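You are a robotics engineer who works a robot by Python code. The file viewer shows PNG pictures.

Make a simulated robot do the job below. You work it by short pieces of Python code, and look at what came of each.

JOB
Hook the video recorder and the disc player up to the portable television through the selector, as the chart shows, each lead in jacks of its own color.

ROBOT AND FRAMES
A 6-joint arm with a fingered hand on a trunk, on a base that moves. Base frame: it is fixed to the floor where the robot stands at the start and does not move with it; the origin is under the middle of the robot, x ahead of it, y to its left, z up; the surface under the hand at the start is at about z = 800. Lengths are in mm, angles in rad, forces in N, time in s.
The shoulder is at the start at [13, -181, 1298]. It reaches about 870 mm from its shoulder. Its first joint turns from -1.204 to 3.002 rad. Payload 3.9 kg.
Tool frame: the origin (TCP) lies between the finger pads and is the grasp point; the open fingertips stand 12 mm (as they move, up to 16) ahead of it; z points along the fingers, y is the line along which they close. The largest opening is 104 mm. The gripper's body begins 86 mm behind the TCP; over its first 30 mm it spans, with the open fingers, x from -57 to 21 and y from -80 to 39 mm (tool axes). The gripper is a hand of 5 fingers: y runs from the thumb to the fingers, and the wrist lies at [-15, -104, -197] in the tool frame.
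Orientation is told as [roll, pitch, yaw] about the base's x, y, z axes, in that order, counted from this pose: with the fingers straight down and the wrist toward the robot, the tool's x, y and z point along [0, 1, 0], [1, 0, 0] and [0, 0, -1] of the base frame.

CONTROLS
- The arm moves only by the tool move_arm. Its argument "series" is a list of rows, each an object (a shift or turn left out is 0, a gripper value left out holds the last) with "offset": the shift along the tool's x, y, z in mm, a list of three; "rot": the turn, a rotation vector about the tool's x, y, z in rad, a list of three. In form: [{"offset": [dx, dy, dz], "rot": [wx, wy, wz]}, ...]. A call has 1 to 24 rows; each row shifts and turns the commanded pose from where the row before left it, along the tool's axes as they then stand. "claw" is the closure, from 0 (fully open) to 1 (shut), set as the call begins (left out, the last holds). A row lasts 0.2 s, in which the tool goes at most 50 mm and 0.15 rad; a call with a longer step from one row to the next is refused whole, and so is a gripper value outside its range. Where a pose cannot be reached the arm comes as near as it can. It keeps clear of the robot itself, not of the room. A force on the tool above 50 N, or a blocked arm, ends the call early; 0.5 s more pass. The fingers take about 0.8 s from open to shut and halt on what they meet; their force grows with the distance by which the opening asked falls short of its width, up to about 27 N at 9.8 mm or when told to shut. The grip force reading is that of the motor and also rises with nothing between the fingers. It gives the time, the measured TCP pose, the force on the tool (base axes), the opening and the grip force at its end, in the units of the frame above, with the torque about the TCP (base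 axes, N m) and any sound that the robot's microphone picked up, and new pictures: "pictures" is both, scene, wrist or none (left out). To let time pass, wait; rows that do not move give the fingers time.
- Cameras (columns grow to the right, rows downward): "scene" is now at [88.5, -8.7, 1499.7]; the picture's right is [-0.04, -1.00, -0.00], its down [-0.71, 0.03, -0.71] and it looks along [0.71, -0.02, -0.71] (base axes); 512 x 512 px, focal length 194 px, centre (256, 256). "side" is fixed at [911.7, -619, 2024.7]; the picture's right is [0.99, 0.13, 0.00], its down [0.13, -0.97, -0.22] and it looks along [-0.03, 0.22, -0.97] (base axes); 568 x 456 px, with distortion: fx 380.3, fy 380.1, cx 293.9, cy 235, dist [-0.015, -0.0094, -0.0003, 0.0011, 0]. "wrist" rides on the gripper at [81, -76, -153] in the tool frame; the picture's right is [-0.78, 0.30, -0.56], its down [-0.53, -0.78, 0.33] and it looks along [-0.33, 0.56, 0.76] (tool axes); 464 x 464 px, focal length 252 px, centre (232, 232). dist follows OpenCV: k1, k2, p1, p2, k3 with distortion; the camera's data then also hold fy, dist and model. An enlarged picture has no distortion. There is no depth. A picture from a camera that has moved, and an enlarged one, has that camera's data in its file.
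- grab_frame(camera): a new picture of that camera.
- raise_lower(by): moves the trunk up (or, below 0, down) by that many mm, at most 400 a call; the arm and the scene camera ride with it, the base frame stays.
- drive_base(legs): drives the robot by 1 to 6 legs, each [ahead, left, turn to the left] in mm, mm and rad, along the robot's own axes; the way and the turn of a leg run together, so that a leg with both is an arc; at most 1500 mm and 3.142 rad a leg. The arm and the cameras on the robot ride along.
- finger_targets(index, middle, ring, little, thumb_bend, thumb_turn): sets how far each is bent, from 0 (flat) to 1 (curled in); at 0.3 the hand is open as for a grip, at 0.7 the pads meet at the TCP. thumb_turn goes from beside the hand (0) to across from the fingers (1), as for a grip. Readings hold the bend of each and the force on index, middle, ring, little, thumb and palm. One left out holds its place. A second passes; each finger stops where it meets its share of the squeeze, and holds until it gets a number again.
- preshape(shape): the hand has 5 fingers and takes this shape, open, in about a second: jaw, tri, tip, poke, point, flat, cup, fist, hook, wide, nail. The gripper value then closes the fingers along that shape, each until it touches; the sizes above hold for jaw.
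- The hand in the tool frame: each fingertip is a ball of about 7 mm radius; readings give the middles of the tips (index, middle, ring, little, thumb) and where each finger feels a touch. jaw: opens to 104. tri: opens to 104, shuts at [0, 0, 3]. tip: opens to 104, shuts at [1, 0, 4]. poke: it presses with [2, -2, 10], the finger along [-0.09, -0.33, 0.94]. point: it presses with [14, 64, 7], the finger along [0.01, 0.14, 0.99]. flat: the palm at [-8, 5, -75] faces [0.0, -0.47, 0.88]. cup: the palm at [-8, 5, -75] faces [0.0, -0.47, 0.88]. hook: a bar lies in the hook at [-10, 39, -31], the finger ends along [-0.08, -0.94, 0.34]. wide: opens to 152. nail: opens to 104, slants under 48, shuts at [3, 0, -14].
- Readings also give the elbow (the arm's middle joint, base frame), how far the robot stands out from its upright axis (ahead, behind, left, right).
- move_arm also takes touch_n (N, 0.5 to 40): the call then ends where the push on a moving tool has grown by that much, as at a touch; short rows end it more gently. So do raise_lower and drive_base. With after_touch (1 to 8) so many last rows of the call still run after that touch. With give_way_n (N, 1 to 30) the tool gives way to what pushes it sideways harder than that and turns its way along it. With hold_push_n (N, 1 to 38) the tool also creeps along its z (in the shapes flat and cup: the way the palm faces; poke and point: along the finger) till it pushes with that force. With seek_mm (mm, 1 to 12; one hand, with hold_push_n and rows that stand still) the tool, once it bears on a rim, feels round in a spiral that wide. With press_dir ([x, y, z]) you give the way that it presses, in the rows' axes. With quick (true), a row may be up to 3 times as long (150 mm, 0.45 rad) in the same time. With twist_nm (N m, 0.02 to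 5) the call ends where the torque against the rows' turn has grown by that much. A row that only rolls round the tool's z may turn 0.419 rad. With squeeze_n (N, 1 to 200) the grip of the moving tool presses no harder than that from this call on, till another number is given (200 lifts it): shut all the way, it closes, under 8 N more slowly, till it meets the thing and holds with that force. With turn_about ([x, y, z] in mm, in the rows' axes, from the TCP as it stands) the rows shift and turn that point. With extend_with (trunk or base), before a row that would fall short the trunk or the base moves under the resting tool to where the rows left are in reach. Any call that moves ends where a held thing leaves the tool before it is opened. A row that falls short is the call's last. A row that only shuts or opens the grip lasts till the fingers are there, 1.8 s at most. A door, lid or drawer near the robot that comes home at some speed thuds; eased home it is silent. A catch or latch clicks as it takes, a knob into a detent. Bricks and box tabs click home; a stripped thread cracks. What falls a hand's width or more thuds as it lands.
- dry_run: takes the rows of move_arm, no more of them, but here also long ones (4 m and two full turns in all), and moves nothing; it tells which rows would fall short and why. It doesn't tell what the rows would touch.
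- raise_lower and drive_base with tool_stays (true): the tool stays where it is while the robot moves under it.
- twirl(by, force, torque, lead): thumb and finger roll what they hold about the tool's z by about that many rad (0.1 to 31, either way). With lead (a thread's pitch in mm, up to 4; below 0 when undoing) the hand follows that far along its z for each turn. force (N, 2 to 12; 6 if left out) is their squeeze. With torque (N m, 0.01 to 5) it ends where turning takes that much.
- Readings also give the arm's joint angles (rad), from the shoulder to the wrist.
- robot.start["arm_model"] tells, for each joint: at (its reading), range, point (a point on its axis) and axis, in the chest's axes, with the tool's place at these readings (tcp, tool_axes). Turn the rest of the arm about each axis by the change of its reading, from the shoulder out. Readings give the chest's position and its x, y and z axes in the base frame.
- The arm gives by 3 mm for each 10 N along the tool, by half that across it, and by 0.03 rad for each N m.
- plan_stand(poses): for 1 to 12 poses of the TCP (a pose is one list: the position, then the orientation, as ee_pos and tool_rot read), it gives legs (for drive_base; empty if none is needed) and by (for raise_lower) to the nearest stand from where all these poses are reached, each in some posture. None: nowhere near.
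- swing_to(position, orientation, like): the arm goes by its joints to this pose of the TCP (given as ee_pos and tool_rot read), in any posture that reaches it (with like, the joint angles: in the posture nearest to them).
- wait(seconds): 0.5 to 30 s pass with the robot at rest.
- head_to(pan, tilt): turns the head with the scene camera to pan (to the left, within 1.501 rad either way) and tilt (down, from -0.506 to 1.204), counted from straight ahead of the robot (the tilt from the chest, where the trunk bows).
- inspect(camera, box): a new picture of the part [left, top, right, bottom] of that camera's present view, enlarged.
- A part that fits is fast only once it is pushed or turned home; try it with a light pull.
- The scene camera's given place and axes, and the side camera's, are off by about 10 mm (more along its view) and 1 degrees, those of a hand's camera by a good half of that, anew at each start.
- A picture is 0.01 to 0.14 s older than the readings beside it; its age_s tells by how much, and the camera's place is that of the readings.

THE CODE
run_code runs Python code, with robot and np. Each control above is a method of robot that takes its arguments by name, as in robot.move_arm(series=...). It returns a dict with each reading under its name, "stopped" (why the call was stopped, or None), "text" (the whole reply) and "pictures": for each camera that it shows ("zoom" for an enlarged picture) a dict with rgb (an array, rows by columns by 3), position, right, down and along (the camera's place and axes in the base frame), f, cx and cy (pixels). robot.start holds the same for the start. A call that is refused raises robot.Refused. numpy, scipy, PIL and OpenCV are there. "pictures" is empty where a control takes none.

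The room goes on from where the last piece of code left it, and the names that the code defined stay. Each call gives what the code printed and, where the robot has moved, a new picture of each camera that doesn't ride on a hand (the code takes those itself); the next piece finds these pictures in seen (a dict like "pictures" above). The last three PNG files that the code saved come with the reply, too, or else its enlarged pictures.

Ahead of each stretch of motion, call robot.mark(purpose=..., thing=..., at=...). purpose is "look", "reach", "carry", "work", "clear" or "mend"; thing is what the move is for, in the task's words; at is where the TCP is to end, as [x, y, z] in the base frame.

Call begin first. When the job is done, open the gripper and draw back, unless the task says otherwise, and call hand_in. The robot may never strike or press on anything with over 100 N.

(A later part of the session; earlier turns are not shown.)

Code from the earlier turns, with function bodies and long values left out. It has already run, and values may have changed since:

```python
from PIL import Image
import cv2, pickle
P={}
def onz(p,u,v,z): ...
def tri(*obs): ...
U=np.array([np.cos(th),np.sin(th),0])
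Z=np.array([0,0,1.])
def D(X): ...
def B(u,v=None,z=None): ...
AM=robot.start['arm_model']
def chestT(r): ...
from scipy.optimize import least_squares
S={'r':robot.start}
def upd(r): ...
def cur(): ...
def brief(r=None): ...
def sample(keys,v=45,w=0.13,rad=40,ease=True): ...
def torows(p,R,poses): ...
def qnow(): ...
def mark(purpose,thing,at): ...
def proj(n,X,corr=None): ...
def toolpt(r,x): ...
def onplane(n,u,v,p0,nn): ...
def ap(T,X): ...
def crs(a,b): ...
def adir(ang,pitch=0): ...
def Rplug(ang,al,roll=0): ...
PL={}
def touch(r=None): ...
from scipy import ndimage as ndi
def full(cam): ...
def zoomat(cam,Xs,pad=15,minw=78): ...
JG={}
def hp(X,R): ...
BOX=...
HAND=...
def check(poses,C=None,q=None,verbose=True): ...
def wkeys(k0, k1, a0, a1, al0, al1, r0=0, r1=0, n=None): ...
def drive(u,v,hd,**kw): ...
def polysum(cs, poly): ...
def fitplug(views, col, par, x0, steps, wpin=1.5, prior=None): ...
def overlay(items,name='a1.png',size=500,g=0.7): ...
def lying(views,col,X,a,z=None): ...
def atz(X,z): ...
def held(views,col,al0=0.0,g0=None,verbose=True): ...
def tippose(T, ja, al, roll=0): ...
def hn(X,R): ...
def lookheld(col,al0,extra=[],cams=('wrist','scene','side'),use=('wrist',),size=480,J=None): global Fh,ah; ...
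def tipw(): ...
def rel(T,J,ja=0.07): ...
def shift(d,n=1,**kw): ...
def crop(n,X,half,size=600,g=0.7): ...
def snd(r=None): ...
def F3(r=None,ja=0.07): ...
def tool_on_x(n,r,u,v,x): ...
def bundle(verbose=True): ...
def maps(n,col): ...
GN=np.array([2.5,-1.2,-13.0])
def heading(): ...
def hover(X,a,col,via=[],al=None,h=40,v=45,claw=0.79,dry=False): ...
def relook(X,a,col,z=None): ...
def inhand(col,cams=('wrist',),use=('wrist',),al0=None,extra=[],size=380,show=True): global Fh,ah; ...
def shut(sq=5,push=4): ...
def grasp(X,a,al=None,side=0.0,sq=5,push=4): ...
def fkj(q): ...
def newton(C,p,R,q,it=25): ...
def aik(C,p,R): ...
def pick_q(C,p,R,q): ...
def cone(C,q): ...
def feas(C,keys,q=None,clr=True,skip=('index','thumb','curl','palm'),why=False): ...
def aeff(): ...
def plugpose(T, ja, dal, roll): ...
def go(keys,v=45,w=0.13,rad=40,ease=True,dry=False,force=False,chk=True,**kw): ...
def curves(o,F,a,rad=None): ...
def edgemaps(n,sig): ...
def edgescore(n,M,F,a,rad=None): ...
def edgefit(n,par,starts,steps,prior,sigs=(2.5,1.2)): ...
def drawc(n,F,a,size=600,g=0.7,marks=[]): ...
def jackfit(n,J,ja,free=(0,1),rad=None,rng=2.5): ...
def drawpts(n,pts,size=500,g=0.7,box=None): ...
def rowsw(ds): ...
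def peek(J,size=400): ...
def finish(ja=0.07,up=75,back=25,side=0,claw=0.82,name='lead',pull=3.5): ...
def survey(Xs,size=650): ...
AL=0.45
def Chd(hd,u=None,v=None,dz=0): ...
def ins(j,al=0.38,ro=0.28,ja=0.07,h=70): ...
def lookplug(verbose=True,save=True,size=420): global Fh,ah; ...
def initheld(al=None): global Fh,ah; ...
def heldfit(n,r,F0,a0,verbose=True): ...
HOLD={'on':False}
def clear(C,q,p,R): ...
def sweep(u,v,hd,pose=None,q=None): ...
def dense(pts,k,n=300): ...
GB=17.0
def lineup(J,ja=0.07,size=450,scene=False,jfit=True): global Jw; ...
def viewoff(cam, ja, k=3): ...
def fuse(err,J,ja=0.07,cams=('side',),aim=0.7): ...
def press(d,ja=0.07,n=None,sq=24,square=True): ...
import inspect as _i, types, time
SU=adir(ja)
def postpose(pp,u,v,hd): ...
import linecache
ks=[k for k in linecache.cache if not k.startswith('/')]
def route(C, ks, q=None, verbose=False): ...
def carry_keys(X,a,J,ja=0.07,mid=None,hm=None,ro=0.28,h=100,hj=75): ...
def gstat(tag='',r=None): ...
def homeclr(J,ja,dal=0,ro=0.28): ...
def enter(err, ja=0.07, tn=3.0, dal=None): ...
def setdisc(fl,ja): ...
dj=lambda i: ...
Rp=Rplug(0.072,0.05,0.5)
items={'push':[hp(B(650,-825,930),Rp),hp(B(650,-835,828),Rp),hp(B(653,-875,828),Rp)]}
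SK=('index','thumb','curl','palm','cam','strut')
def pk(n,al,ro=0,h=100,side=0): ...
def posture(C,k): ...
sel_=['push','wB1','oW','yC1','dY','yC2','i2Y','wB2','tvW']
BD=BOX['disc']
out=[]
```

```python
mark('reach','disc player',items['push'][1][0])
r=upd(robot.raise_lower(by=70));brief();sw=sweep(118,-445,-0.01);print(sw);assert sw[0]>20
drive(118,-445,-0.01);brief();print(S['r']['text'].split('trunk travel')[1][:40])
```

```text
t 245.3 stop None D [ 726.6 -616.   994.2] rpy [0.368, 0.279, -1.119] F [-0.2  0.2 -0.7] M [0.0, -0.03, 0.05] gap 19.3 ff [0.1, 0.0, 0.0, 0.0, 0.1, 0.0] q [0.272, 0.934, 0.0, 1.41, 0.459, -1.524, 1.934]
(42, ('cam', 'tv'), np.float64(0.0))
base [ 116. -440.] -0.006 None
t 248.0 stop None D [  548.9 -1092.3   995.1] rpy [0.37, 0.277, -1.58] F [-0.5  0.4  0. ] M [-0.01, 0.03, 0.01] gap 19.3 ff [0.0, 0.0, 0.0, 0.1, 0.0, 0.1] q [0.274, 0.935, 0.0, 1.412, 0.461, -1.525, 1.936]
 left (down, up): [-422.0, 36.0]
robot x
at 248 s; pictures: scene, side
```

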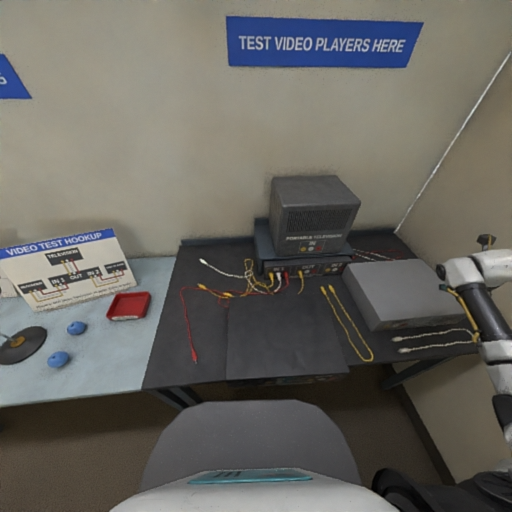

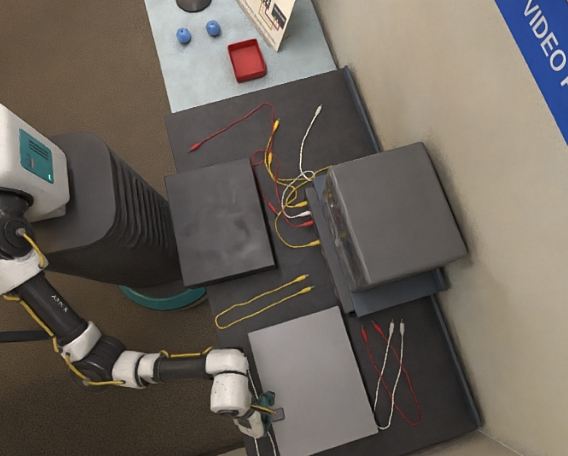

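```python
nD0=zoomat('side',[B(510,-903,886),B(790,-883,886),B(810,-1245,886),B(536,-1264,886),B(790,-800,841)],pad=8)
nsD=zoomat('scene',[B(510,-903,886),B(536,-1264,800),B(510,-903,800)],pad=5)
ns2=zoomat('scene',[JG['i1Y'],JG['i2R'],JG['tvW']],pad=8)
overlay([(nsD,[],[]),(ns2,[],[proj(ns2,JG[k]) for k in ('oW','oR','i2Y','i2W','i2R','tvY','tvW','tvR')])],size=700,name='a1.png')
nd=zoomat('side',[B(600,-200,806),B(850,-200,806),B(600,-720,806),B(800,-720,806)],pad=8)
overlay([(nd,[],[])],size=800,name='a2.png')
nw=full('wrist');overlay([(nw,[],[])],size=464,name='a3.png')
```

```text
at 248 s; pictures: a1.png, a2.png, a3.png
```

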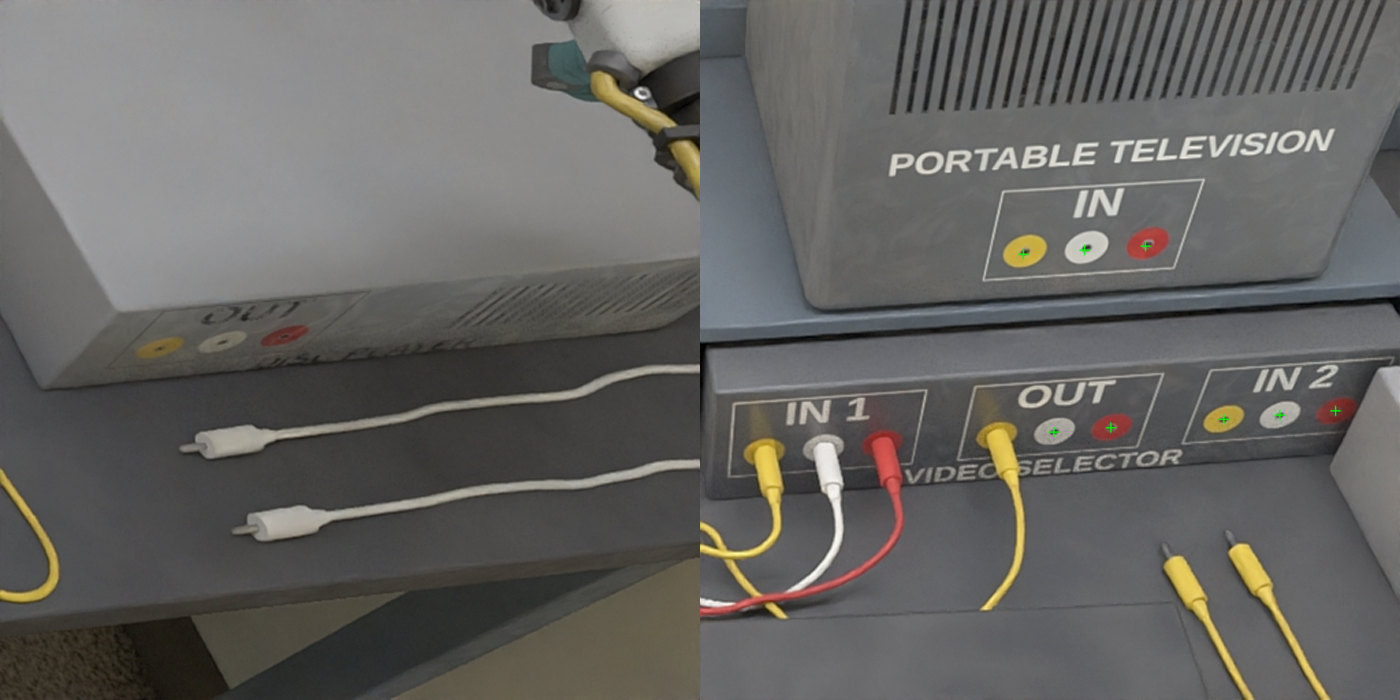

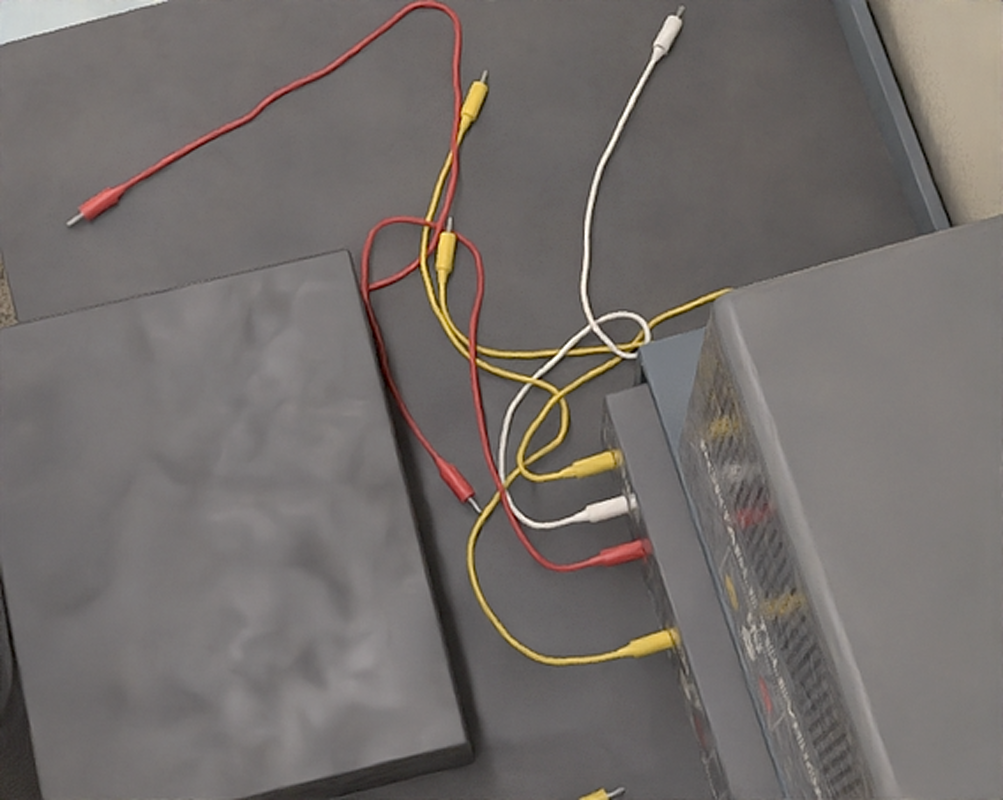

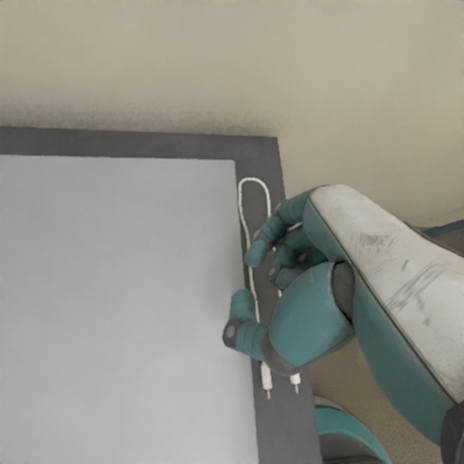

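```python
k7=700/512;kd=800/456
FLt,e=tri((nsD,120/k7,312/k7),(nD0,245/kd,315/kd));print('front-left top',D(FLt).round(1),e)
FLb=onz(nsD,48/k7,388/k7,800);print('FL bottom',D(FLb).round(1))
BLt,e=tri((ns2,(1379-700)/k7,366/k7),(nD0,597/kd,206/kd));print('back-left top',D(BLt).round(1),e)
print('BL bottom',D(onz(ns2,(1330-700)/k7,472/k7,800)).round(1))
zt=FLt[2]
for nme,uv in (('FL',(245,315)),('BL',(597,206)),('BR',(754,705))): print(nme,D(onz(nD0,uv[0]/kd,uv[1]/kd,zt)).round(1))
print('FR top (wrist)',D(onz(nw,236,160,zt)).round(1),D(onz(nw,5,155,zt)).round(1),'desk corner',D(onz(nw,277,137,800)).round(1),D(onz(nw,5,127,800)).round(1))
for c,uv in zip('YWR',[(160,348),(222,342),(284,335)]): print(c,D(onplane(nsD,uv[0]/k7,uv[1]/k7,(FLt+FLb)/2,adir(0.072))).round(1))
overlay([(nD0,[],[(245/kd,315/kd),(597/kd,206/kd),(754/kd,705/kd)])],size=800)
```

```text
front-left top [ 510.6 -906.2  884.6] [0.8, 0.8]
FL bottom [ 509.7 -907.5  800. ]
back-left top [ 786.8 -885.9  886.4] [0.5, 0.5]
BL bottom [ 780.4 -883.9  800. ]
FL [ 511.2 -905.7  884.6]
BL [ 787.3 -885.5  884.6]
BR [  810.8 -1246.5   884.6]
FR top (wrist) [  532.2 -1261.6   884.6] [  803.8 -1243.3   884.6] desk corner [  441.6 -1369.8   800. ] [  878.8 -1340.    800. ]
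Y [ 513.4 -952.2  836.1]
W [ 515.9 -986.4  835.6]
R [  518.3 -1020.1   836.4]
at 248 s; pictures: a1.png
```

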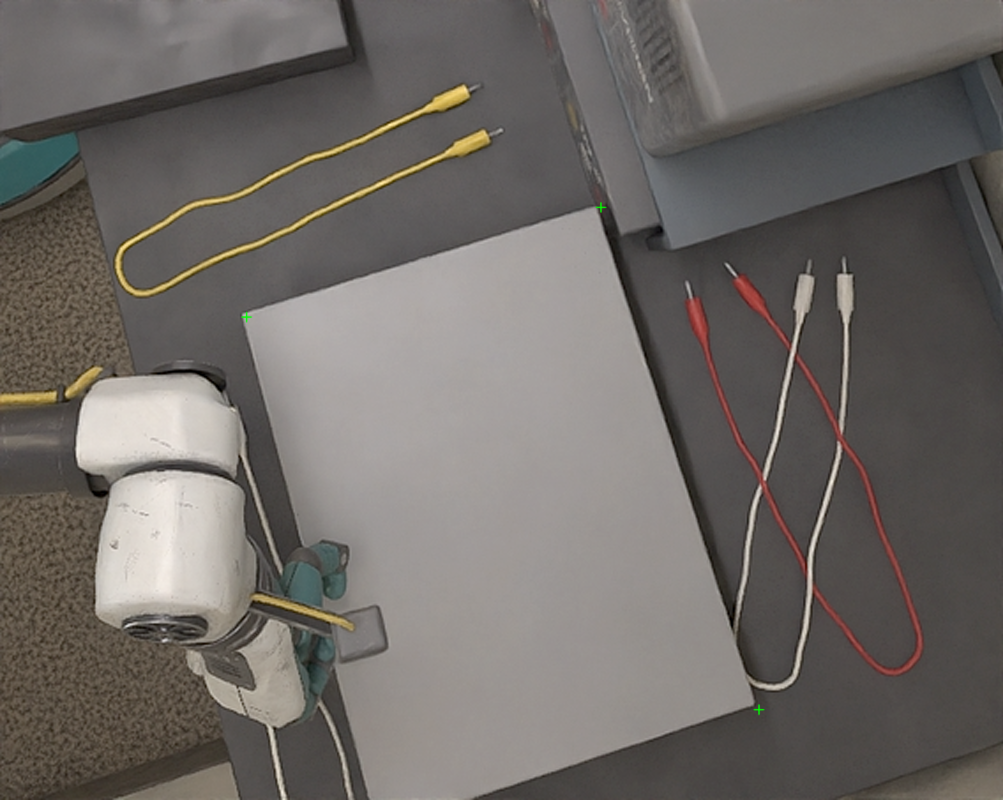

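```python
def topfit(n,fl,ja,w,d,z,edges='LBF',rng=9,rngs={}):
    # fits front-left corner and heading of a box top to the edges in a picture
    im=cv2.GaussianBlur(np.asarray(P[n]['rgb']).astype('float32').mean(2),(0,0),1.0);o=B(fl[0],fl[1],z);a_=adir(ja);b_=adir(ja-np.pi/2);A=[];y=[];pts=[]
    for e in edges:
        t0,t1=rngs.get(e,(0.08,0.92))
        for t in np.linspace(t0,t1,25):
            c,nn={'L':(a_*d*t,b_),'R':(a_*d*t+b_*w,b_),'F':(b_*w*t,a_),'B':(b_*w*t+a_*d,a_)}[e];s=np.arange(-rng,rng,0.2)
            uv=proj(n,o+c+s[:,None]*nn)
            if uv.min()<2 or uv[:,0].max()>im.shape[1]-2 or uv[:,1].max()>im.shape[0]-2: continue
            g=np.abs(np.gradient(ndi.gaussian_filter1d(ndi.map_coordinates(im,[uv[:,1]-.5,uv[:,0]-.5],order=1),2)));i=g[3:-3].argmax()+3
            A.append([nn@a_,nn@b_,crs(Z,c)@nn]);y.append(s[i]);pts.append(uv[i])
    A=np.array(A);y=np.array(y);x=least_squares(lambda x:A@(x*[1,1,0.003])-y,np.zeros(3),loss='cauchy',f_scale=0.5).x*[1,1,0.003]
    f=D(o+x[0]*a_+x[1]*b_);return (round(f[0],1),round(f[1],1)),round(ja+x[2],4),np.array(pts),np.median(np.abs(A@x-y)).round(2)
f,j_,pts,res_=topfit(nD0,(510.5,-905),0.072,360,275,885,'LB');print(f,j_,res_)
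DISC0=dict(fl=f,ja=j_);setdisc(f,j_)
def corners(fl,ja,w,d): return np.array([D(B(fl[0],fl[1],0)+adir(ja)*x+adir(ja-np.pi/2)*y)[:2] for x in (0,d) for y in (0,w)])
print(corners(f,j_,360,275).round(1))
Rp=Rplug(j_,0.05,0.5);SD=adir(j_-np.pi/2);Lmid=B(f[0],f[1],0)+adir(j_)*(137.5+18)
kpush=hp(atz(Lmid-SD*72,828),Rp)
p,R=cur();keys=[hp(atz(Lmid-SD*55-U*15,935),Rp),hp(atz(Lmid-SD*76,880),Rp),kpush]
go(keys,dry=True)
for k_,(Xh,r_) in HAND.items(): print(k_,[(int((x-Lmid)@SD+r_),int((x-Lmid)@adir(j_)),int(x[2])) for x in kpush[0]+np.array(Xh,float)@Rp.T])
```

```text
(np.float64(509.7), np.float64(-902.7)) 0.0697 0.11
[[  509.7  -902.7]
 [  534.8 -1261.8]
 [  784.   -883.5]
 [  809.1 -1242.7]]
n 10 err 0 margin 0.24 maxdq 0.17 end [ 0.69  0.23  0.    0.77  0.04 -1.4   1.37] | clear [('palm-disc', 6, 9), ('index-desk', 14, 9), ('curl-desk', 20, 9), ('index-disc', 21, 9)]
  min cone 0.28
cam [(-49, 71, 990)]
strut [(-53, 40, 987), (-52, 10, 985)]
palm [(-7, -49, 865), (-10, -50, 892), (-24, -51, 928), (-39, -52, 953), (-7, -25, 866), (-9, -26, 893), (-23, -27, 929), (-38, -28, 954), (-6, 1, 867), (-8, 0, 894), (-23, 0, 930), (-37, -1, 956)]
thumb [(-63, 1, 912), (-78, 0, 887), (-86, 0, 858)]
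curl [(-36, -12, 832), (-53, -12, 852), (-35, -29, 838), (-51, -30, 857), (-33, -46, 847), (-47, -44, 864)]
index [(-21, 3, 835), (-35, 0, 825)]
at 248 s; pictures: none, as the robot has not moved
```

```python
Lmid=B(f[0],f[1],0)+adir(j_)*(137.5+24);kpush=hp(atz(Lmid-SD*74,828),Rp)
keys=[hp(atz(Lmid-SD*55-U*15,935),Rp),hp(atz(Lmid-SD*80,880),Rp),kpush]
r=go(keys,v=40,claw=0.95);print(r['force'],touch())
mark('work','disc player',kpush[0]+SD*52)
p0=cur()[0];r=shift(SD*30,8,touch_n=20);print('moved',rel(cur()[0],p0,j_).round(1),F3(ja=j_),touch(),snd(),r['finger forces'])
def discnow(guess,edges='LB',rngs={'L':(0.03,0.97)},rng=14):
    n=zoomat('side',[B(510,-903,886),B(790,-883,886),B(810,-1285,886),B(536,-1284,886),B(790,-800,841)],pad=8)
    f,j,pts,res=topfit(n,guess[0],guess[1],360,275,885,edges,rng,rngs);f,j,pts,res=topfit(n,f,j,360,275,885,edges,4,rngs)
    dc=corners(f,j,360,275)-corners(DISC0['fl'],DISC0['ja'],360,275);print('disc',f,j,res,'corner moves',dc.round(1).tolist())
    Image.fromarray(drawpts(n,pts,600)).save('a1.png');return f,j
f1,j1=discnow(((f[0]+1,f[1]-18),j_),'LBFR')
```

```text
[-0.5, 0.5, -0.9] []
moved [ -0.6 -26.9  -1.9] [0.8 6.6 0.2] ['touch: [-, [-9.7, 39.1, -72.6], -, -, -]'] [] [0.0, 8.5, 0.0, 0.0, 0.0, 0.1]
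disc (np.float64(510.7), np.float64(-924.1)) 0.0677 0.43 corner moves [[1.0, -21.4], [0.3, -21.4], [1.0, -21.9], [0.3, -22.0]]
at 253 s; pictures: scene, side, a1.png
```

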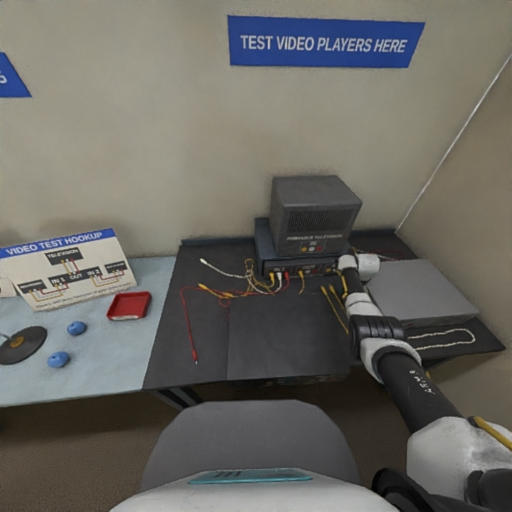

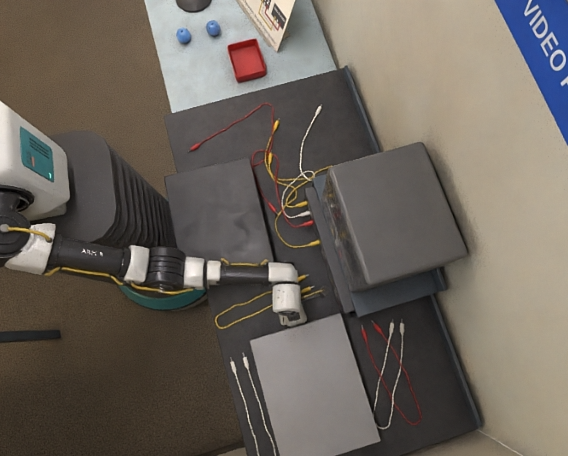

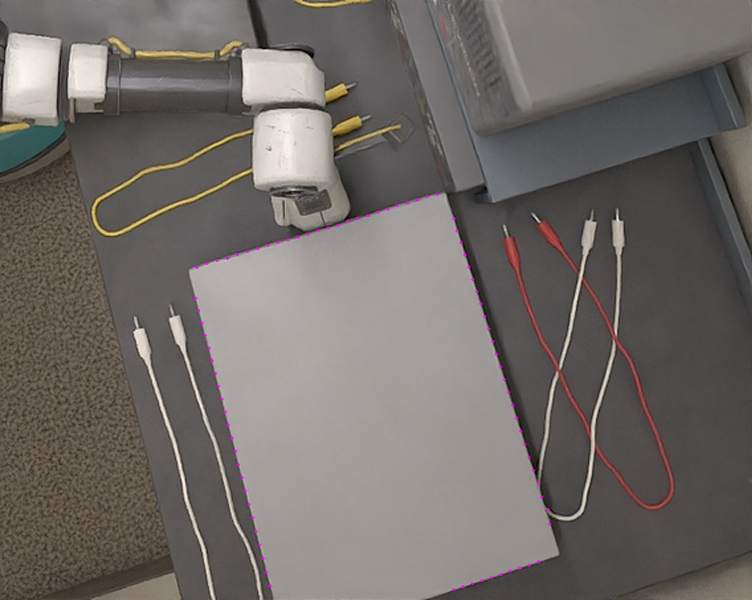

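```python
setdisc(f1,j1);n=zoomat('side',[B(790,-905,885)],pad=5,minw=70);ns=zoomat('scene',[B(790,-905,860)],pad=5,minw=60)
overlay([(n,[],[]),(ns,[],[])],size=560,g=0.6);print(P[n]['rgb'].shape,S['r']['text'][:260])
```

```text
(453, 568, 3) t: 253.3
ee_pos: [916.6, -555.2, 816.5]
tool_rot: [0.051, 0.495, -1.145]
force: [-2.0, 6.3, 0.2]
moment: [-0.34, -0.14, -0.06]
finger_gap: 6.1
finger_force: 0.1
shape: nail
bend: [0.74, 0.93, 0.95, 0.96, 0.5, 1.0]
finger forces: [0.0, 8.5, 0.0, 0.0, 0.0, 0.1]
at 253 s; pictures: a1.png
```

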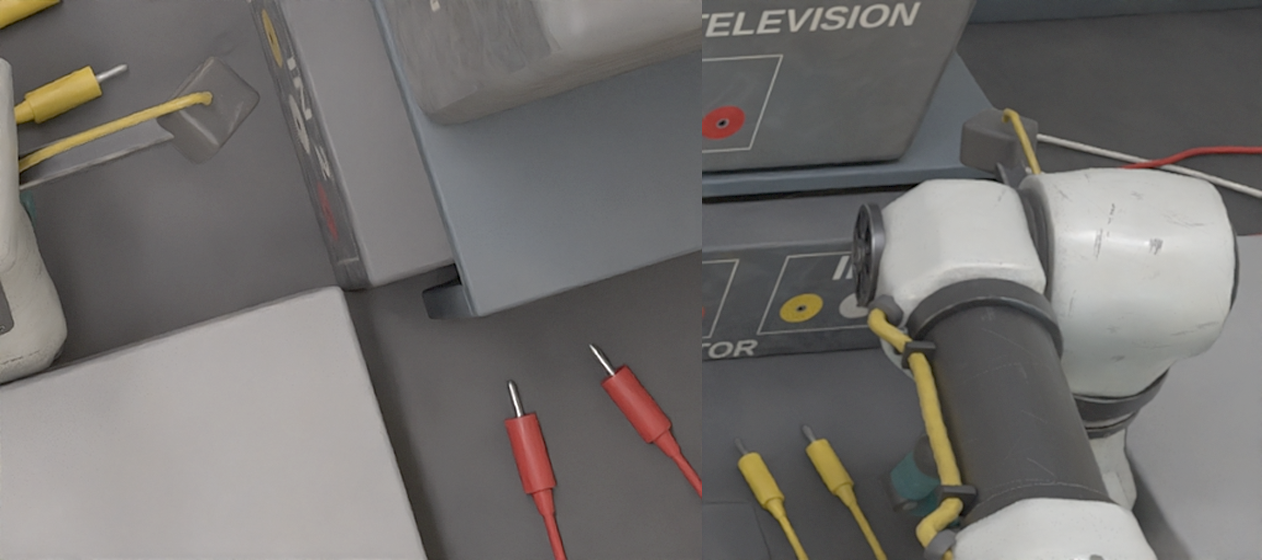

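```python
p0=cur()[0];r=shift(SD*20.5,5,touch_n=20);print('moved',rel(cur()[0],p0,j_).round(1),F3(ja=j_),touch(),snd(),r['finger forces'])
f2,j2=discnow(((f1[0]+1,f1[1]-20),j1),'LBFR');setdisc(f2,j2)
X,a=PL['wB1'];nd=zoomat('side',[X,PL['wB2'][0]],pad=10);ns=zoomat('scene',[X,PL['wB2'][0]],pad=8);o_=[]
for n in ('wB1','wB2'):
    X1,a1,s=lying([nd],'w',*PL[n]);PL[n]=(X1,a1);print(n,D(X1).round(1),np.degrees(a1).round(1),s);o_.append((X1+GB*adir(a1),adir(a1)))
overlay([(nd,o_,[]),(ns,o_,[])],size=400,name='a2.png')
```

```text
moved [  0.7 -20.   -1.4] [-0.1  6.8  0. ] ['touch: [-, [-8.8, 39.6, -73.8], -, -, -]'] [] [0.0, 8.1, 0.0, 0.0, 0.0, 0.1]
disc (np.float64(513.3), np.float64(-942.7)) 0.0594 0.42 corner moves [[3.6, -40.0], [-0.1, -40.2], [3.8, -42.8], [0.1, -43.1]]
wB1 [ 437.5 -993.   806.2] 96.7 421.9954710144766
wB2 [ 477.3 -988.3  806.2] 95.7 410.3990627575567
at 255 s; pictures: scene, side, a1.png, a2.png
```

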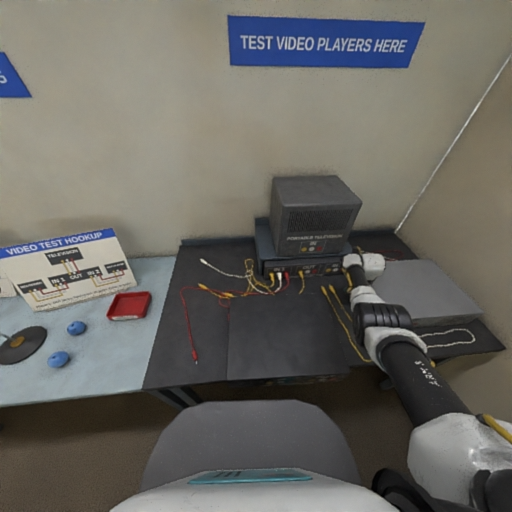

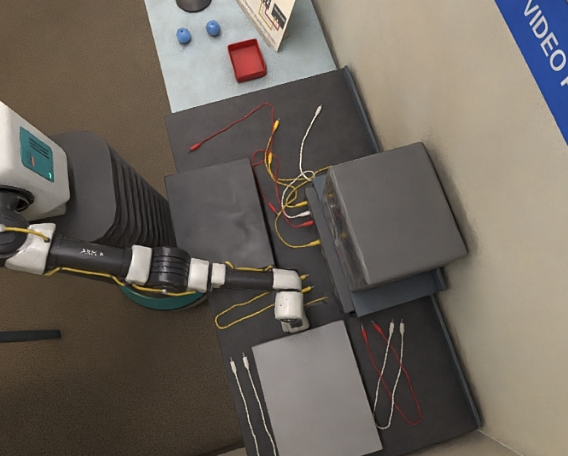

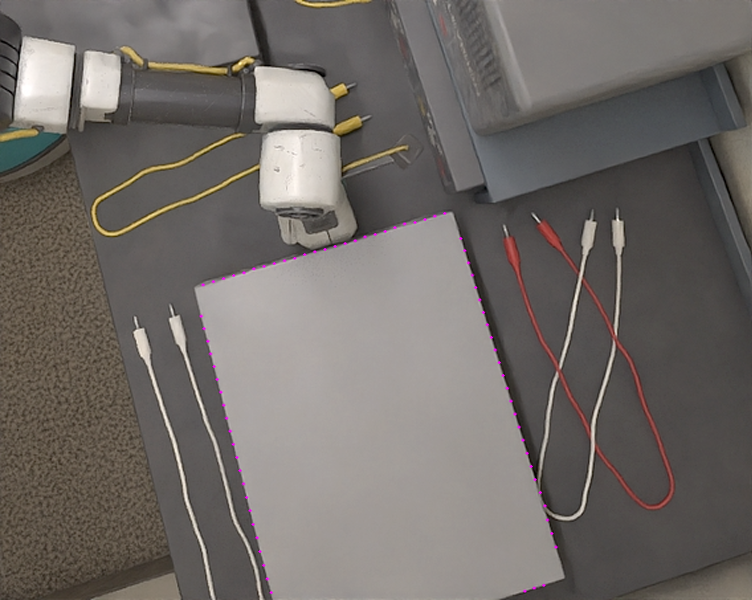

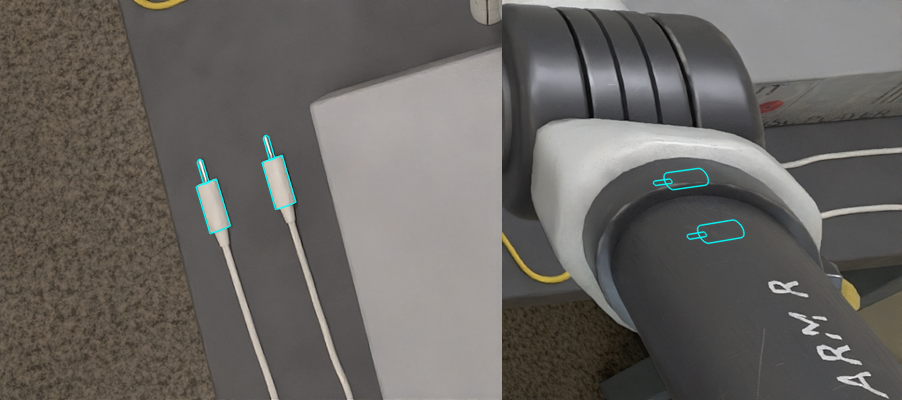

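```python
for i,c in enumerate('YWR'): JG['d'+c]=B(f2[0],f2[1],836)+adir(j2-np.pi/2)*(49.7+33.9*i)
X,a=PL['wB1'];p,R=cur();k1=(p-SD*18+Z*8,R);k2=(p-SD*28+Z*95-U*30,R)
via=[k1,k2]+wkeys(k2,hp(X+Z*125,Rplug(a,AL)),j_,a,0.05,AL,0.5,0)
hover(X,a,'w',via=via,dry=True);print([D(k[0]).round() for k in via])
initheld(0.38);C=chestT(S['r']);J=JG['oW']
ck=carry_keys(X,a,J,h=150,hj=90,ro=0.25);print(route(C,ck,verbose=True));print([D(k[0]).round() for k in ck])
```

```text
n 18 err 0 margin 0.29 maxdq 0.35 end [-0.04  1.04  0.    1.    1.96 -1.06 -0.82] | clear [('index-disc', 21, 5), ('palm-disc', 22, 0), ('curl-disc', 25, 5), ('index-desk', 27, 0)]
  min cone 0.13
[array([ 668., -841.,  823.]), array([ 637., -831.,  910.]), array([ 604., -891.,  905.]), array([ 576., -936.,  903.]), array([ 545., -966.,  905.]), array([ 501., -981.,  910.]), array([ 438., -989.,  918.])]
n 19 err 0 margin 0.19 maxdq 0.62 end [ 0.63 -0.04  0.    0.82 -0.46 -1.13  1.81] | clear [('palm-rec', 23, 18), ('curl-desk', 26, 0), ('index-desk', 29, 0)]
(0, np.float64(0.19), np.float64(0.07), ('cam', 'tv'), 40)
[array([ 438., -989.,  793.]), array([ 438., -989.,  943.]), array([ 518., -937.,  938.]), array([ 585., -887.,  932.]), array([ 640., -834.,  927.]), array([ 687., -777.,  923.]), array([ 727., -712.,  919.]), array([ 735., -711.,  829.])]
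at 255 s; pictures: none, as the robot has not moved
```

```python
q0=[s for s in aik(C,*ck[0]) if s[5]<0][-1];e,Q,w=check(sample(ck,rad=30),C,q0,verbose=False)
for q in Q: print(q.round(2),round(cone(C,q),2))
out=[]
for um in (500,560,620):
  for vm in (-700,-780,-860):
    for hm in (20,50,80):
      for zm_ in (950,990):
        r_=route(C,carry_keys(X,a,J,mid=B(um,vm,zm_),hm=np.radians(hm),h=120,hj=90,ro=0.25));out.append((min(r_[1],r_[2]*2),r_,um,vm,hm,zm_))
out.sort(key=lambda x:-x[0])
for o_ in out[:10]: print(o_)
```

```text
[ 0.15  0.92  0.    0.75  1.82 -1.15 -0.96] 0.47
[-0.05  1.21  0.    0.06  2.83 -1.1  -1.74] 0.18
[ 0.    1.25  0.    0.06  2.83 -1.21 -1.7 ] 0.18
[ 0.07  1.3   0.    0.06  2.83 -1.32 -1.66] 0.17
[-0.06  1.38  0.    0.35  2.83 -1.24 -1.38] 0.23
[-0.44  1.54  0.    0.77  2.83 -0.74 -0.95] 0.2
[-0.6   1.64  0.    0.89  2.83 -0.47 -0.73] 0.15
[-0.52  1.51  0.    0.95  2.52 -0.53 -0.43] 0.21
[-0.37  1.31  0.    0.97  2.2  -0.73 -0.22] 0.31
[-0.24  1.13  0.    0.97  1.96 -0.9  -0.09] 0.4
[-0.14  0.97  0.    0.96  1.75 -1.03  0.01] 0.48
[-0.05  0.82  0.    0.92  1.56 -1.13  0.09] 0.54
[ 0.03  0.68  0.    0.86  1.38 -1.2   0.17] 0.56
[ 0.1   0.56  0.    0.8   1.21 -1.25  0.26] 0.57
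[ 0.17  0.46  0.    0.71  1.06 -1.27  0.37] 0.56
[ 0.24  0.37  0.    0.62  0.93 -1.29  0.5 ] 0.55
[ 0.3   0.29  0.    0.51  0.81 -1.3   0.64] 0.52
[ 0.35  0.25  0.    0.33  0.74 -1.23  0.79] 0.46
[ 0.36  0.25  0.    0.17  0.73 -1.09  0.85] 0.39
[ 0.37  0.25  0.    0.07  0.71 -1.02  0.89] 0.35
Traceback (most recent call last):
  File "code167", line 8, in <module>
    r_=route(C,carry_keys(X,a,J,mid=B(um,vm,zm_),hm=np.radians(hm),h=120,hj=90,ro=0.25));out.append((min(r_[1],r_[2]*2),r_,um,vm,hm,zm_))
                                                                                                         ~~^^^
TypeError: 'NoneType' object is not subscriptable
at 255 s; pictures: none, as the robot has not moved
```

```python
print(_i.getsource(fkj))
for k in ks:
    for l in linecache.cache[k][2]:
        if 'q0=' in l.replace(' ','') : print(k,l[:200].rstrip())
import dis
used=set()
def gl(co):
    for ins_ in dis.get_instructions(co):
        if ins_.opname=='LOAD_GLOBAL': used.add(ins_.argval)
    for c_ in co.co_consts:
        if isinstance(c_,types.CodeType): gl(c_)
for n,v in list(globals().items()):
    if isinstance(v,types.FunctionType) and v.__code__.co_filename.startswith('code'): gl(v.__code__)
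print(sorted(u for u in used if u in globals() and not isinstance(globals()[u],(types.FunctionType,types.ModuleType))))
```

```text
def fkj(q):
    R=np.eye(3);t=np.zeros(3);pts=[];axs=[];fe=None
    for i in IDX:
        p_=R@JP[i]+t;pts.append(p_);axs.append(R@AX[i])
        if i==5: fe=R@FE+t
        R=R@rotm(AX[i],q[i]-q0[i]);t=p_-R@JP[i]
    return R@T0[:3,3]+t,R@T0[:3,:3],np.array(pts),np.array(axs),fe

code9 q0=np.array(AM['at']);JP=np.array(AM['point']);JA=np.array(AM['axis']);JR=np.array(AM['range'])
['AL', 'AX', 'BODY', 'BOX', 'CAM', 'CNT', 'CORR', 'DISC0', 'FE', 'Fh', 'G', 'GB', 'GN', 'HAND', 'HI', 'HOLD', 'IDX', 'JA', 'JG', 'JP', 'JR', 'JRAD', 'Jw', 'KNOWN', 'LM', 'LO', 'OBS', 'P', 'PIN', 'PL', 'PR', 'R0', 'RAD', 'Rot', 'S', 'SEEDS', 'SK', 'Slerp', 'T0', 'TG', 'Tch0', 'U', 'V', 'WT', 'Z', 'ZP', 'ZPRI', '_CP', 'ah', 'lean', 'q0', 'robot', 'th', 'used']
at 255 s; pictures: none, as the robot has not moved
```

```python
q0=np.array(AM['at']);C=chestT(S['r']);print(ap(C,fkj(qnow())[0]).round(1),cur()[0])
qs=[s for s in aik(C,*ck[0]) if s[5]<0][-1];e,Q,w=check(sample(ck,rad=30),C,qs,verbose=False)
for q in Q[:12]: print(q.round(2),round(cone(C,q),2))
out=[]
for um in (500,560,620):
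  for vm in (-700,-780,-860):
    for hm in (20,50,80):
      for zm_ in (950,990):
        r_=route(C,carry_keys(X,a,J,mid=B(um,vm,zm_),hm=np.radians(hm),h=110,hj=90,ro=0.25));out.append((min(r_[1],r_[2]*2),r_,um,vm,hm,zm_))
out.sort(key=lambda x:-x[0])
for o_ in out[:10]: print(o_)
```

```text
[ 923.8 -570.   817.4] [ 925.5 -573.1  815.1]
[ 0.15  0.92  0.    0.75  1.82 -1.15 -0.96] 0.17
[ 0.03  0.99  0.    0.92  1.9  -1.1  -0.87] 0.23
[-0.14  1.14  0.    1.11  2.06 -1.01 -0.77] 0.25
[-0.31  1.32  0.    1.23  2.28 -0.91 -0.77] 0.19
[-0.56  1.58  0.    1.31  2.67 -0.75 -0.85] 0.08
[-0.54  1.58  0.    1.46  2.5  -0.55 -0.56] 0.07
[-0.44  1.45  0.    1.62  1.88 -0.48  0.05] 0.1
[-0.27  1.22  0.    1.69  1.34 -0.65  0.49] 0.21
[-0.12  1.02  0.    1.72  1.02 -0.84  0.7 ] 0.31
[ 0.01  0.84  0.    1.72  0.78 -1.01  0.83] 0.4
[ 0.11  0.68  0.    1.7   0.58 -1.15  0.93] 0.48
[ 0.21  0.53  0.    1.67  0.38 -1.25  1.01] 0.54
(np.float64(0.34), (0, np.float64(0.36), np.float64(0.17), ('cam', 'tv'), 40), 620, -780, 80, 950)
(np.float64(0.34), (0, np.float64(0.36), np.float64(0.17), ('cam', 'tv'), 40), 620, -860, 80, 950)
(np.float64(0.34), (0, np.float64(0.36), np.float64(0.17), ('cam', 'tv'), 40), 620, -860, 80, 990)
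(np.float64(0.32), (0, np.float64(0.36), np.float64(0.16), ('cam', 'tv'), 40), 560, -860, 80, 950)
(np.float64(0.32), (0, np.float64(0.36), np.float64(0.16), ('cam', 'tv'), 40), 620, -700, 80, 950)
(np.float64(0.32), (0, np.float64(0.36), np.float64(0.16), ('cam', 'tv'), 40), 620, -780, 80, 990)
(np.float64(0.32), (0, np.float64(0.36), np.float64(0.16), ('cam', 'tv'), 40), 620, -860, 50, 950)
(np.float64(0.28), (0, np.float64(0.36), np.float64(0.14), ('cam', 'tv'), 40), 620, -780, 50, 950)
(np.float64(0.28), (0, np.float64(0.36), np.float64(0.14), ('cam', 'tv'), 40), 620, -860, 20, 950)
(np.float64(0.24), (0, np.float64(0.36), np.float64(0.12), ('cam', 'tv'), 40), 620, -700, 80, 990)
at 255 s; pictures: none, as the robot has not moved
```

```python
X,a=PL['wB1'];p,R=cur();k1=(p-SD*18+Z*8,R);k2=hp(B(590,-835,895),Rplug(0.45,0.2,0.3))
k3=hp(B(480,-880,885),Rplug(1.2,0.4,0.08));k4=hp(B(442,-965,862),Rplug(a,AL))
keys=[k1,k2,k3,k4,hp(X+Z*38,Rplug(a,AL))]
o=go(keys,dry=True);print([round(cone(C,q),2) for q in o[1]])
print(robot.dry_run(series=torows(p,R,sample([(p,R)]+keys)))['text'][:300])
mark('reach','white lead',X)
go(keys,v=40,claw=0.82,rad=30);X,a=relook(X,a,'w');brief()
```

```text
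n 15 err 0 margin 0.37 maxdq 0.57 end [-0.03  1.04  0.    0.99  1.95 -1.07 -0.83] | clear [('index-disc', 14, 11), ('curl-disc', 20, 7), ('palm-disc', 21, 7), ('index-desk', 25, 0)]
  min cone 0.13
[np.float64(0.13), np.float64(0.25), np.float64(0.42), np.float64(0.51), np.float64(0.54), np.float64(0.53), np.float64(0.5), np.float64(0.44), np.float64(0.37), np.float64(0.29), np.float64(0.21), np.float64(0.2), np.float64(0.18), np.float64(0.24), np.float64(0.27), np.float64(0.24)]
every row is in reach
fingertips at the last pose, as now bent (base frame): [[764.0, -778.0, 845.0], [763.0, -808.0, 870.0], [769.0, -825.0, 870.0], [774.0, -837.0, 871.0], [747.0, -788.0, 846.0]]
plug [ 439.2 -991.9  806.2] 97.3 shift [ 0.8 -1.8  0. ] score 307
t 258.5 stop None D [ 434.3 -994.9  830.3] rpy [0.461, 0.002, 0.474] F [-0.1 -0.5 -0.1] M [-0.01, 0.01, -0.02] gap 18.7 ff [0.0, 0.0, 0.0, 0.0, 0.1, 0.0] q [-0.054, 1.052, 0.0, 1.009, 1.97, -1.066, -0.827]
at 259 s; pictures: scene, side, a1.png
```

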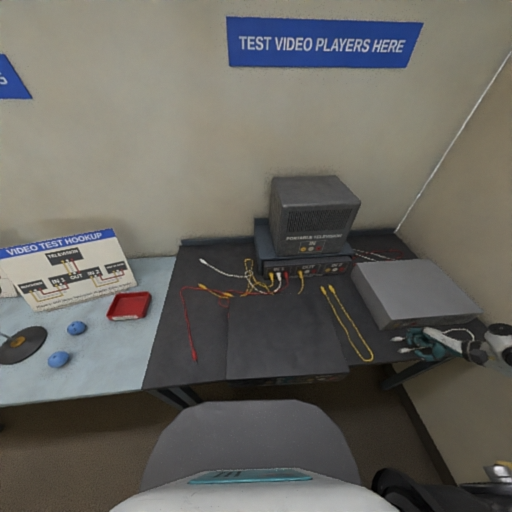

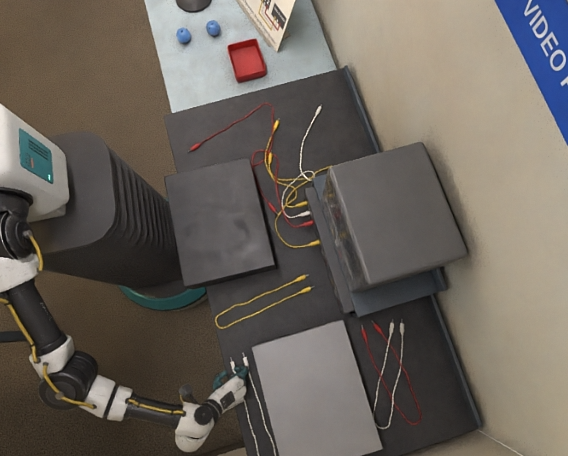

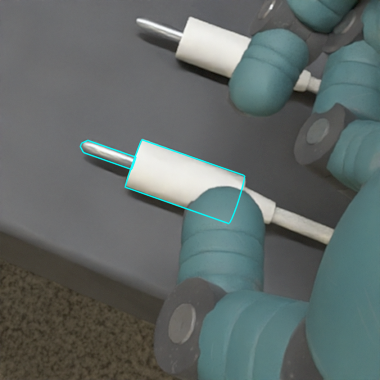

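```python
def pick(X,a,name,to,al=None,side=0.0,ro=0.0,push=3):
    al=AL if al is None else al;R=Rplug(a,al,ro);Xg=X+adir(a+np.pi/2)*side;z0=X[2]-806.2
    go([hp(atz(Xg,828+z0),R),hp(atz(Xg,809.5+z0),R)],v=12,rad=5,force=True)
    r=upd(robot.move_arm(series=[{}]*3,hold_push_n=push,press_dir=[float(x) for x in cur()[1].T@(-Z)]));g=toolpt(r,GN);print('down G',D(g).round(1),rel(g,X,a).round(1),r['force'],touch())
    if g[2]>809+z0: print('CHECK height');return False
    return hold(name,to,al,push)
def hold(name,to,al,push=3):
    if not shut(6,push): return False
    initheld(al);mark('carry',name,to)
    r=shift(Z*15,3,squeeze_n=24,claw=1.0);print('lifted',r['finger forces'],touch())
    lookplug();HOLD['on']=min(r['finger forces'][0],r['finger forces'][4])>3;return HOLD['on']
ok=pick(X,a,'white lead',plugpose(J-SU*17,0.07,0,0.25)[0],side=0.5)
```

```text
down G [ 439.  -992.1  806.2] [-0.2  0.2 -0. ] [0.0, 0.8, 1.5] ['touch: [-, -, -, -, [-1.7, -19.6, -8.1]]']
shut G [ 439.1 -993.6  806.7] gap 8.5 [4.6, 0.1, 0.1, 0.1, 4.8, 0.0] ['touch: [[2.0, 7.2, -12.0], -, -, -, [1.4, -8.0, -14.2]]'] [0.1, 0.1, 3.6]
lifted [7.6, 0.0, 0.0, 0.1, 7.4, 0.0] ['touch: [[3.4, 4.2, -14.5], -, -, -, [2.5, -6.2, -14.0]]']
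held [21.4]: ahead 17.4 off [-1.3  0.7  3. ] al 24.1 yaw -1.8
at 265 s; pictures: scene, side, a1.png
```

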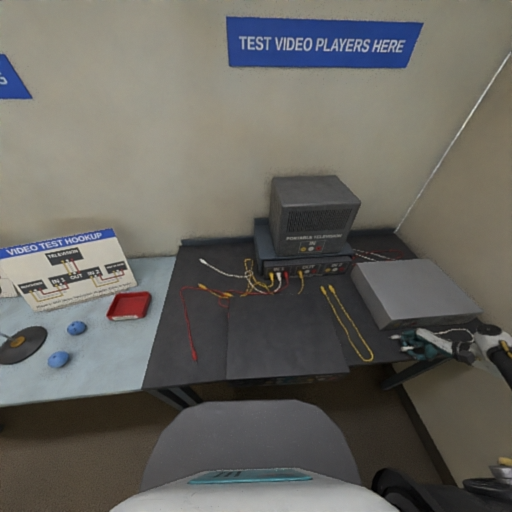

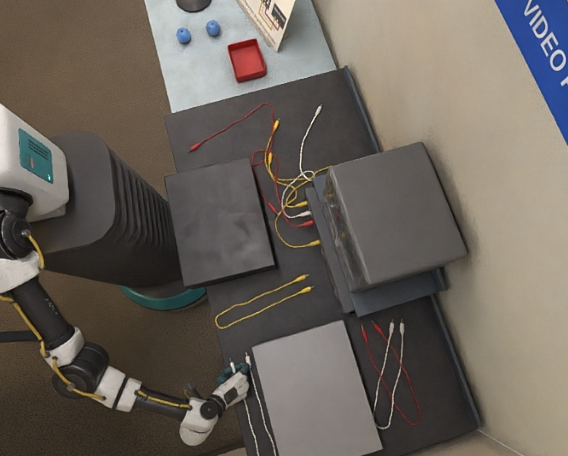

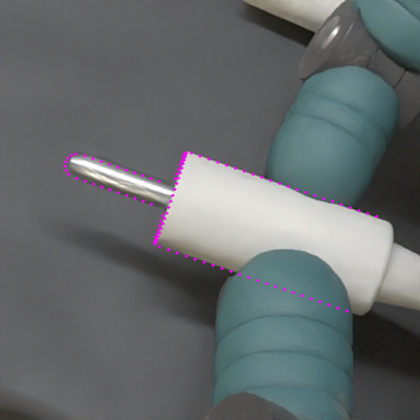

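```python
def bring(keys,J,ja,ro,v=32,dal=0.0,gap=17,hj=25,**kw):
    r=go(keys,v=v,w=0.12,rad=30,**kw);print('carried',r['finger forces'],r['force'],snd())
    if r['stopped'] or r['finger forces'][0]<3: return None
    lookplug(save=False);k=plugpose(J-adir(ja)*gap,ja,dal,ro)
    r=go([(k[0]+Z*hj,k[1]),k],v=22,rad=10,**kw)
    if r['stopped']: return None
    return lineup(J,ja,scene=True,size=380)
ja=0.07;ro=0.25;tg=plugpose(J-SU*22+Z*75,ja,0,ro);m_=hp(B(600,-800,955),Rplug(1.2,AL))
keys=[hp(B(441,-965,862),Rplug(a,AL)),hp(B(490,-880,930),Rplug(1.5,AL)),m_]+wkeys(m_,tg,1.2,ja,AL,aeff(),0,ro)
o=go(keys+[plugpose(J-SU*17,ja,0,ro)],dry=True)
err=bring(keys,J,ja,ro)
```

```text
n 18 err 0 margin 0.36 maxdq 0.57 end [ 0.61 -0.04  0.    0.85 -0.48 -1.11  1.83] | clear [('plug-sel', 15, 17), ('palm-rec', 21, 17), ('curl-disc', 23, 2), ('index-disc', 23, 1), ('palm-disc', 26, 1)]
  min cone 0.09
n 20 err 0 margin 0.36 maxdq 0.44 end [ 0.59 -0.05  0.    1.13 -0.44 -1.35  1.71] | clear [('index-disc', 22, 2), ('curl-disc', 23, 3), ('plug-desk', 23, 0), ('palm-disc', 26, 2), ('plug-sel', 29, 19)]
cone 0.09683599322865187
Traceback (most recent call last):
  File "code172", line 11, in <module>
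    err=bring(keys,J,ja,ro)
  File "code172", line 2, in bring
    r=go(keys,v=v,w=0.12,rad=30,**kw);print('carried',r['finger forces'],r['force'],snd())
  File "code80", line 10, in go
    check(poses);print('cone',cn);raise Exception('path refused by my check')
                                  ^^^^^^^^^^^^^^^^^^^^^^^^^^^^^^^^^^^^^^^^^^^
Exception: path refused by my check
at 265 s; pictures: none, as the robot has not moved
```

```python
C=chestT(S['r']);print([round(float(cone(C,q)),2) for q in o[1]]);out=[]
for u1,v1,z1,h1 in [(441,-965,850,1.6),(445,-940,850,1.5),(450,-920,850,1.3),(450,-900,860,1.1),(445,-940,870,1.2),(441,-980,900,1.7)]:
  for u2,v2,z2,h2 in [(520,-850,900,1.3),(520,-850,900,0.8),(560,-850,930,1.4),(540,-860,920,1.0)]:
    m_=hp(B(620,-790,945),Rplug(min(h2,0.9),AL))
    ks_=[hp(B(u1,v1,z1),Rplug(h1,AL)),hp(B(u2,v2,z2),Rplug(h2,AL)),m_]+wkeys(m_,tg,min(h2,0.9),ja,AL,aeff(),0,ro)
    e,Q,w=check(sample([cur()]+ks_,v=32,w=0.12,rad=30),verbose=False)
    out.append((round(min(cone(C,q) for q in Q),2),np.abs(np.diff(Q,axis=0)).max().round(2),w[0][0],int(w[0][1][0]),(u1,v1,z1,h1),(u2,v2,z2,h2),ks_))
out.sort(key=lambda x:-x[0])
for o_ in out[:8]: print(o_[:-1])
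```

```text
[0.23, 0.27, 0.26, 0.17, 0.09, 0.19, 0.33, 0.45, 0.54, 0.58, 0.6, 0.59, 0.58, 0.56, 0.54, 0.52, 0.47, 0.4, 0.36]
(np.float64(0.23), np.float64(0.33), ('curl', 'disc'), 4, (441, -965, 850, 1.6), (520, -850, 900, 1.3))
(np.float64(0.23), np.float64(0.24), ('curl', 'disc'), -1, (441, -965, 850, 1.6), (560, -850, 930, 1.4))
(np.float64(0.22), np.float64(0.28), ('curl', 'disc'), 1, (445, -940, 850, 1.5), (560, -850, 930, 1.4))
(np.float64(0.21), np.float64(0.49), ('curl', 'disc'), 3, (441, -965, 850, 1.6), (540, -860, 920, 1.0))
(np.float64(0.21), np.float64(0.33), ('curl', 'disc'), 6, (445, -940, 850, 1.5), (520, -850, 900, 1.3))
(np.float64(0.2), np.float64(0.25), ('curl', 'disc'), 23, (441, -980, 900, 1.7), (560, -850, 930, 1.4))
(np.float64(0.19), np.float64(0.52), ('curl', 'disc'), 6, (445, -940, 850, 1.5), (540, -860, 920, 1.0))
(np.float64(0.18), np.float64(0.54), ('index', 'disc'), 6, (441, -965, 850, 1.6), (520, -850, 900, 0.8))
at 265 s; pictures: none, as the robot has not moved
```

```python
keys=out[5][-1];print(out[5][:-1]);err=bring(keys,J,ja,ro)
```

```text
(np.float64(0.2), np.float64(0.25), ('curl', 'disc'), 23, (441, -980, 900, 1.7), (560, -850, 930, 1.4))
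carried [9.2, 0.0, 0.1, 0.0, 9.0, 0.0] [0.3, -0.3, -1.6] []
held [25.0]: ahead 17.3 off [-1.1  1.4  3.3] al 16.5 yaw 3.8
held [26.0]: ahead 17.6 off [-1.  -0.2  3.6] al 14.9 yaw -1.8
jack by wrist [ 1.5 -2.8  0. ] tip rel [-18.5   6.3  -1.9] axis [1.   0.01 0.03] [9.5, 0.0, 0.0, 0.0, 9.1, 0.0] ['touch: [[3.2, 5.6, -9.6], -, -, -, [3.1, -6.9, -10.5]]']
at 272 s; pictures: scene, side, a1.png
```

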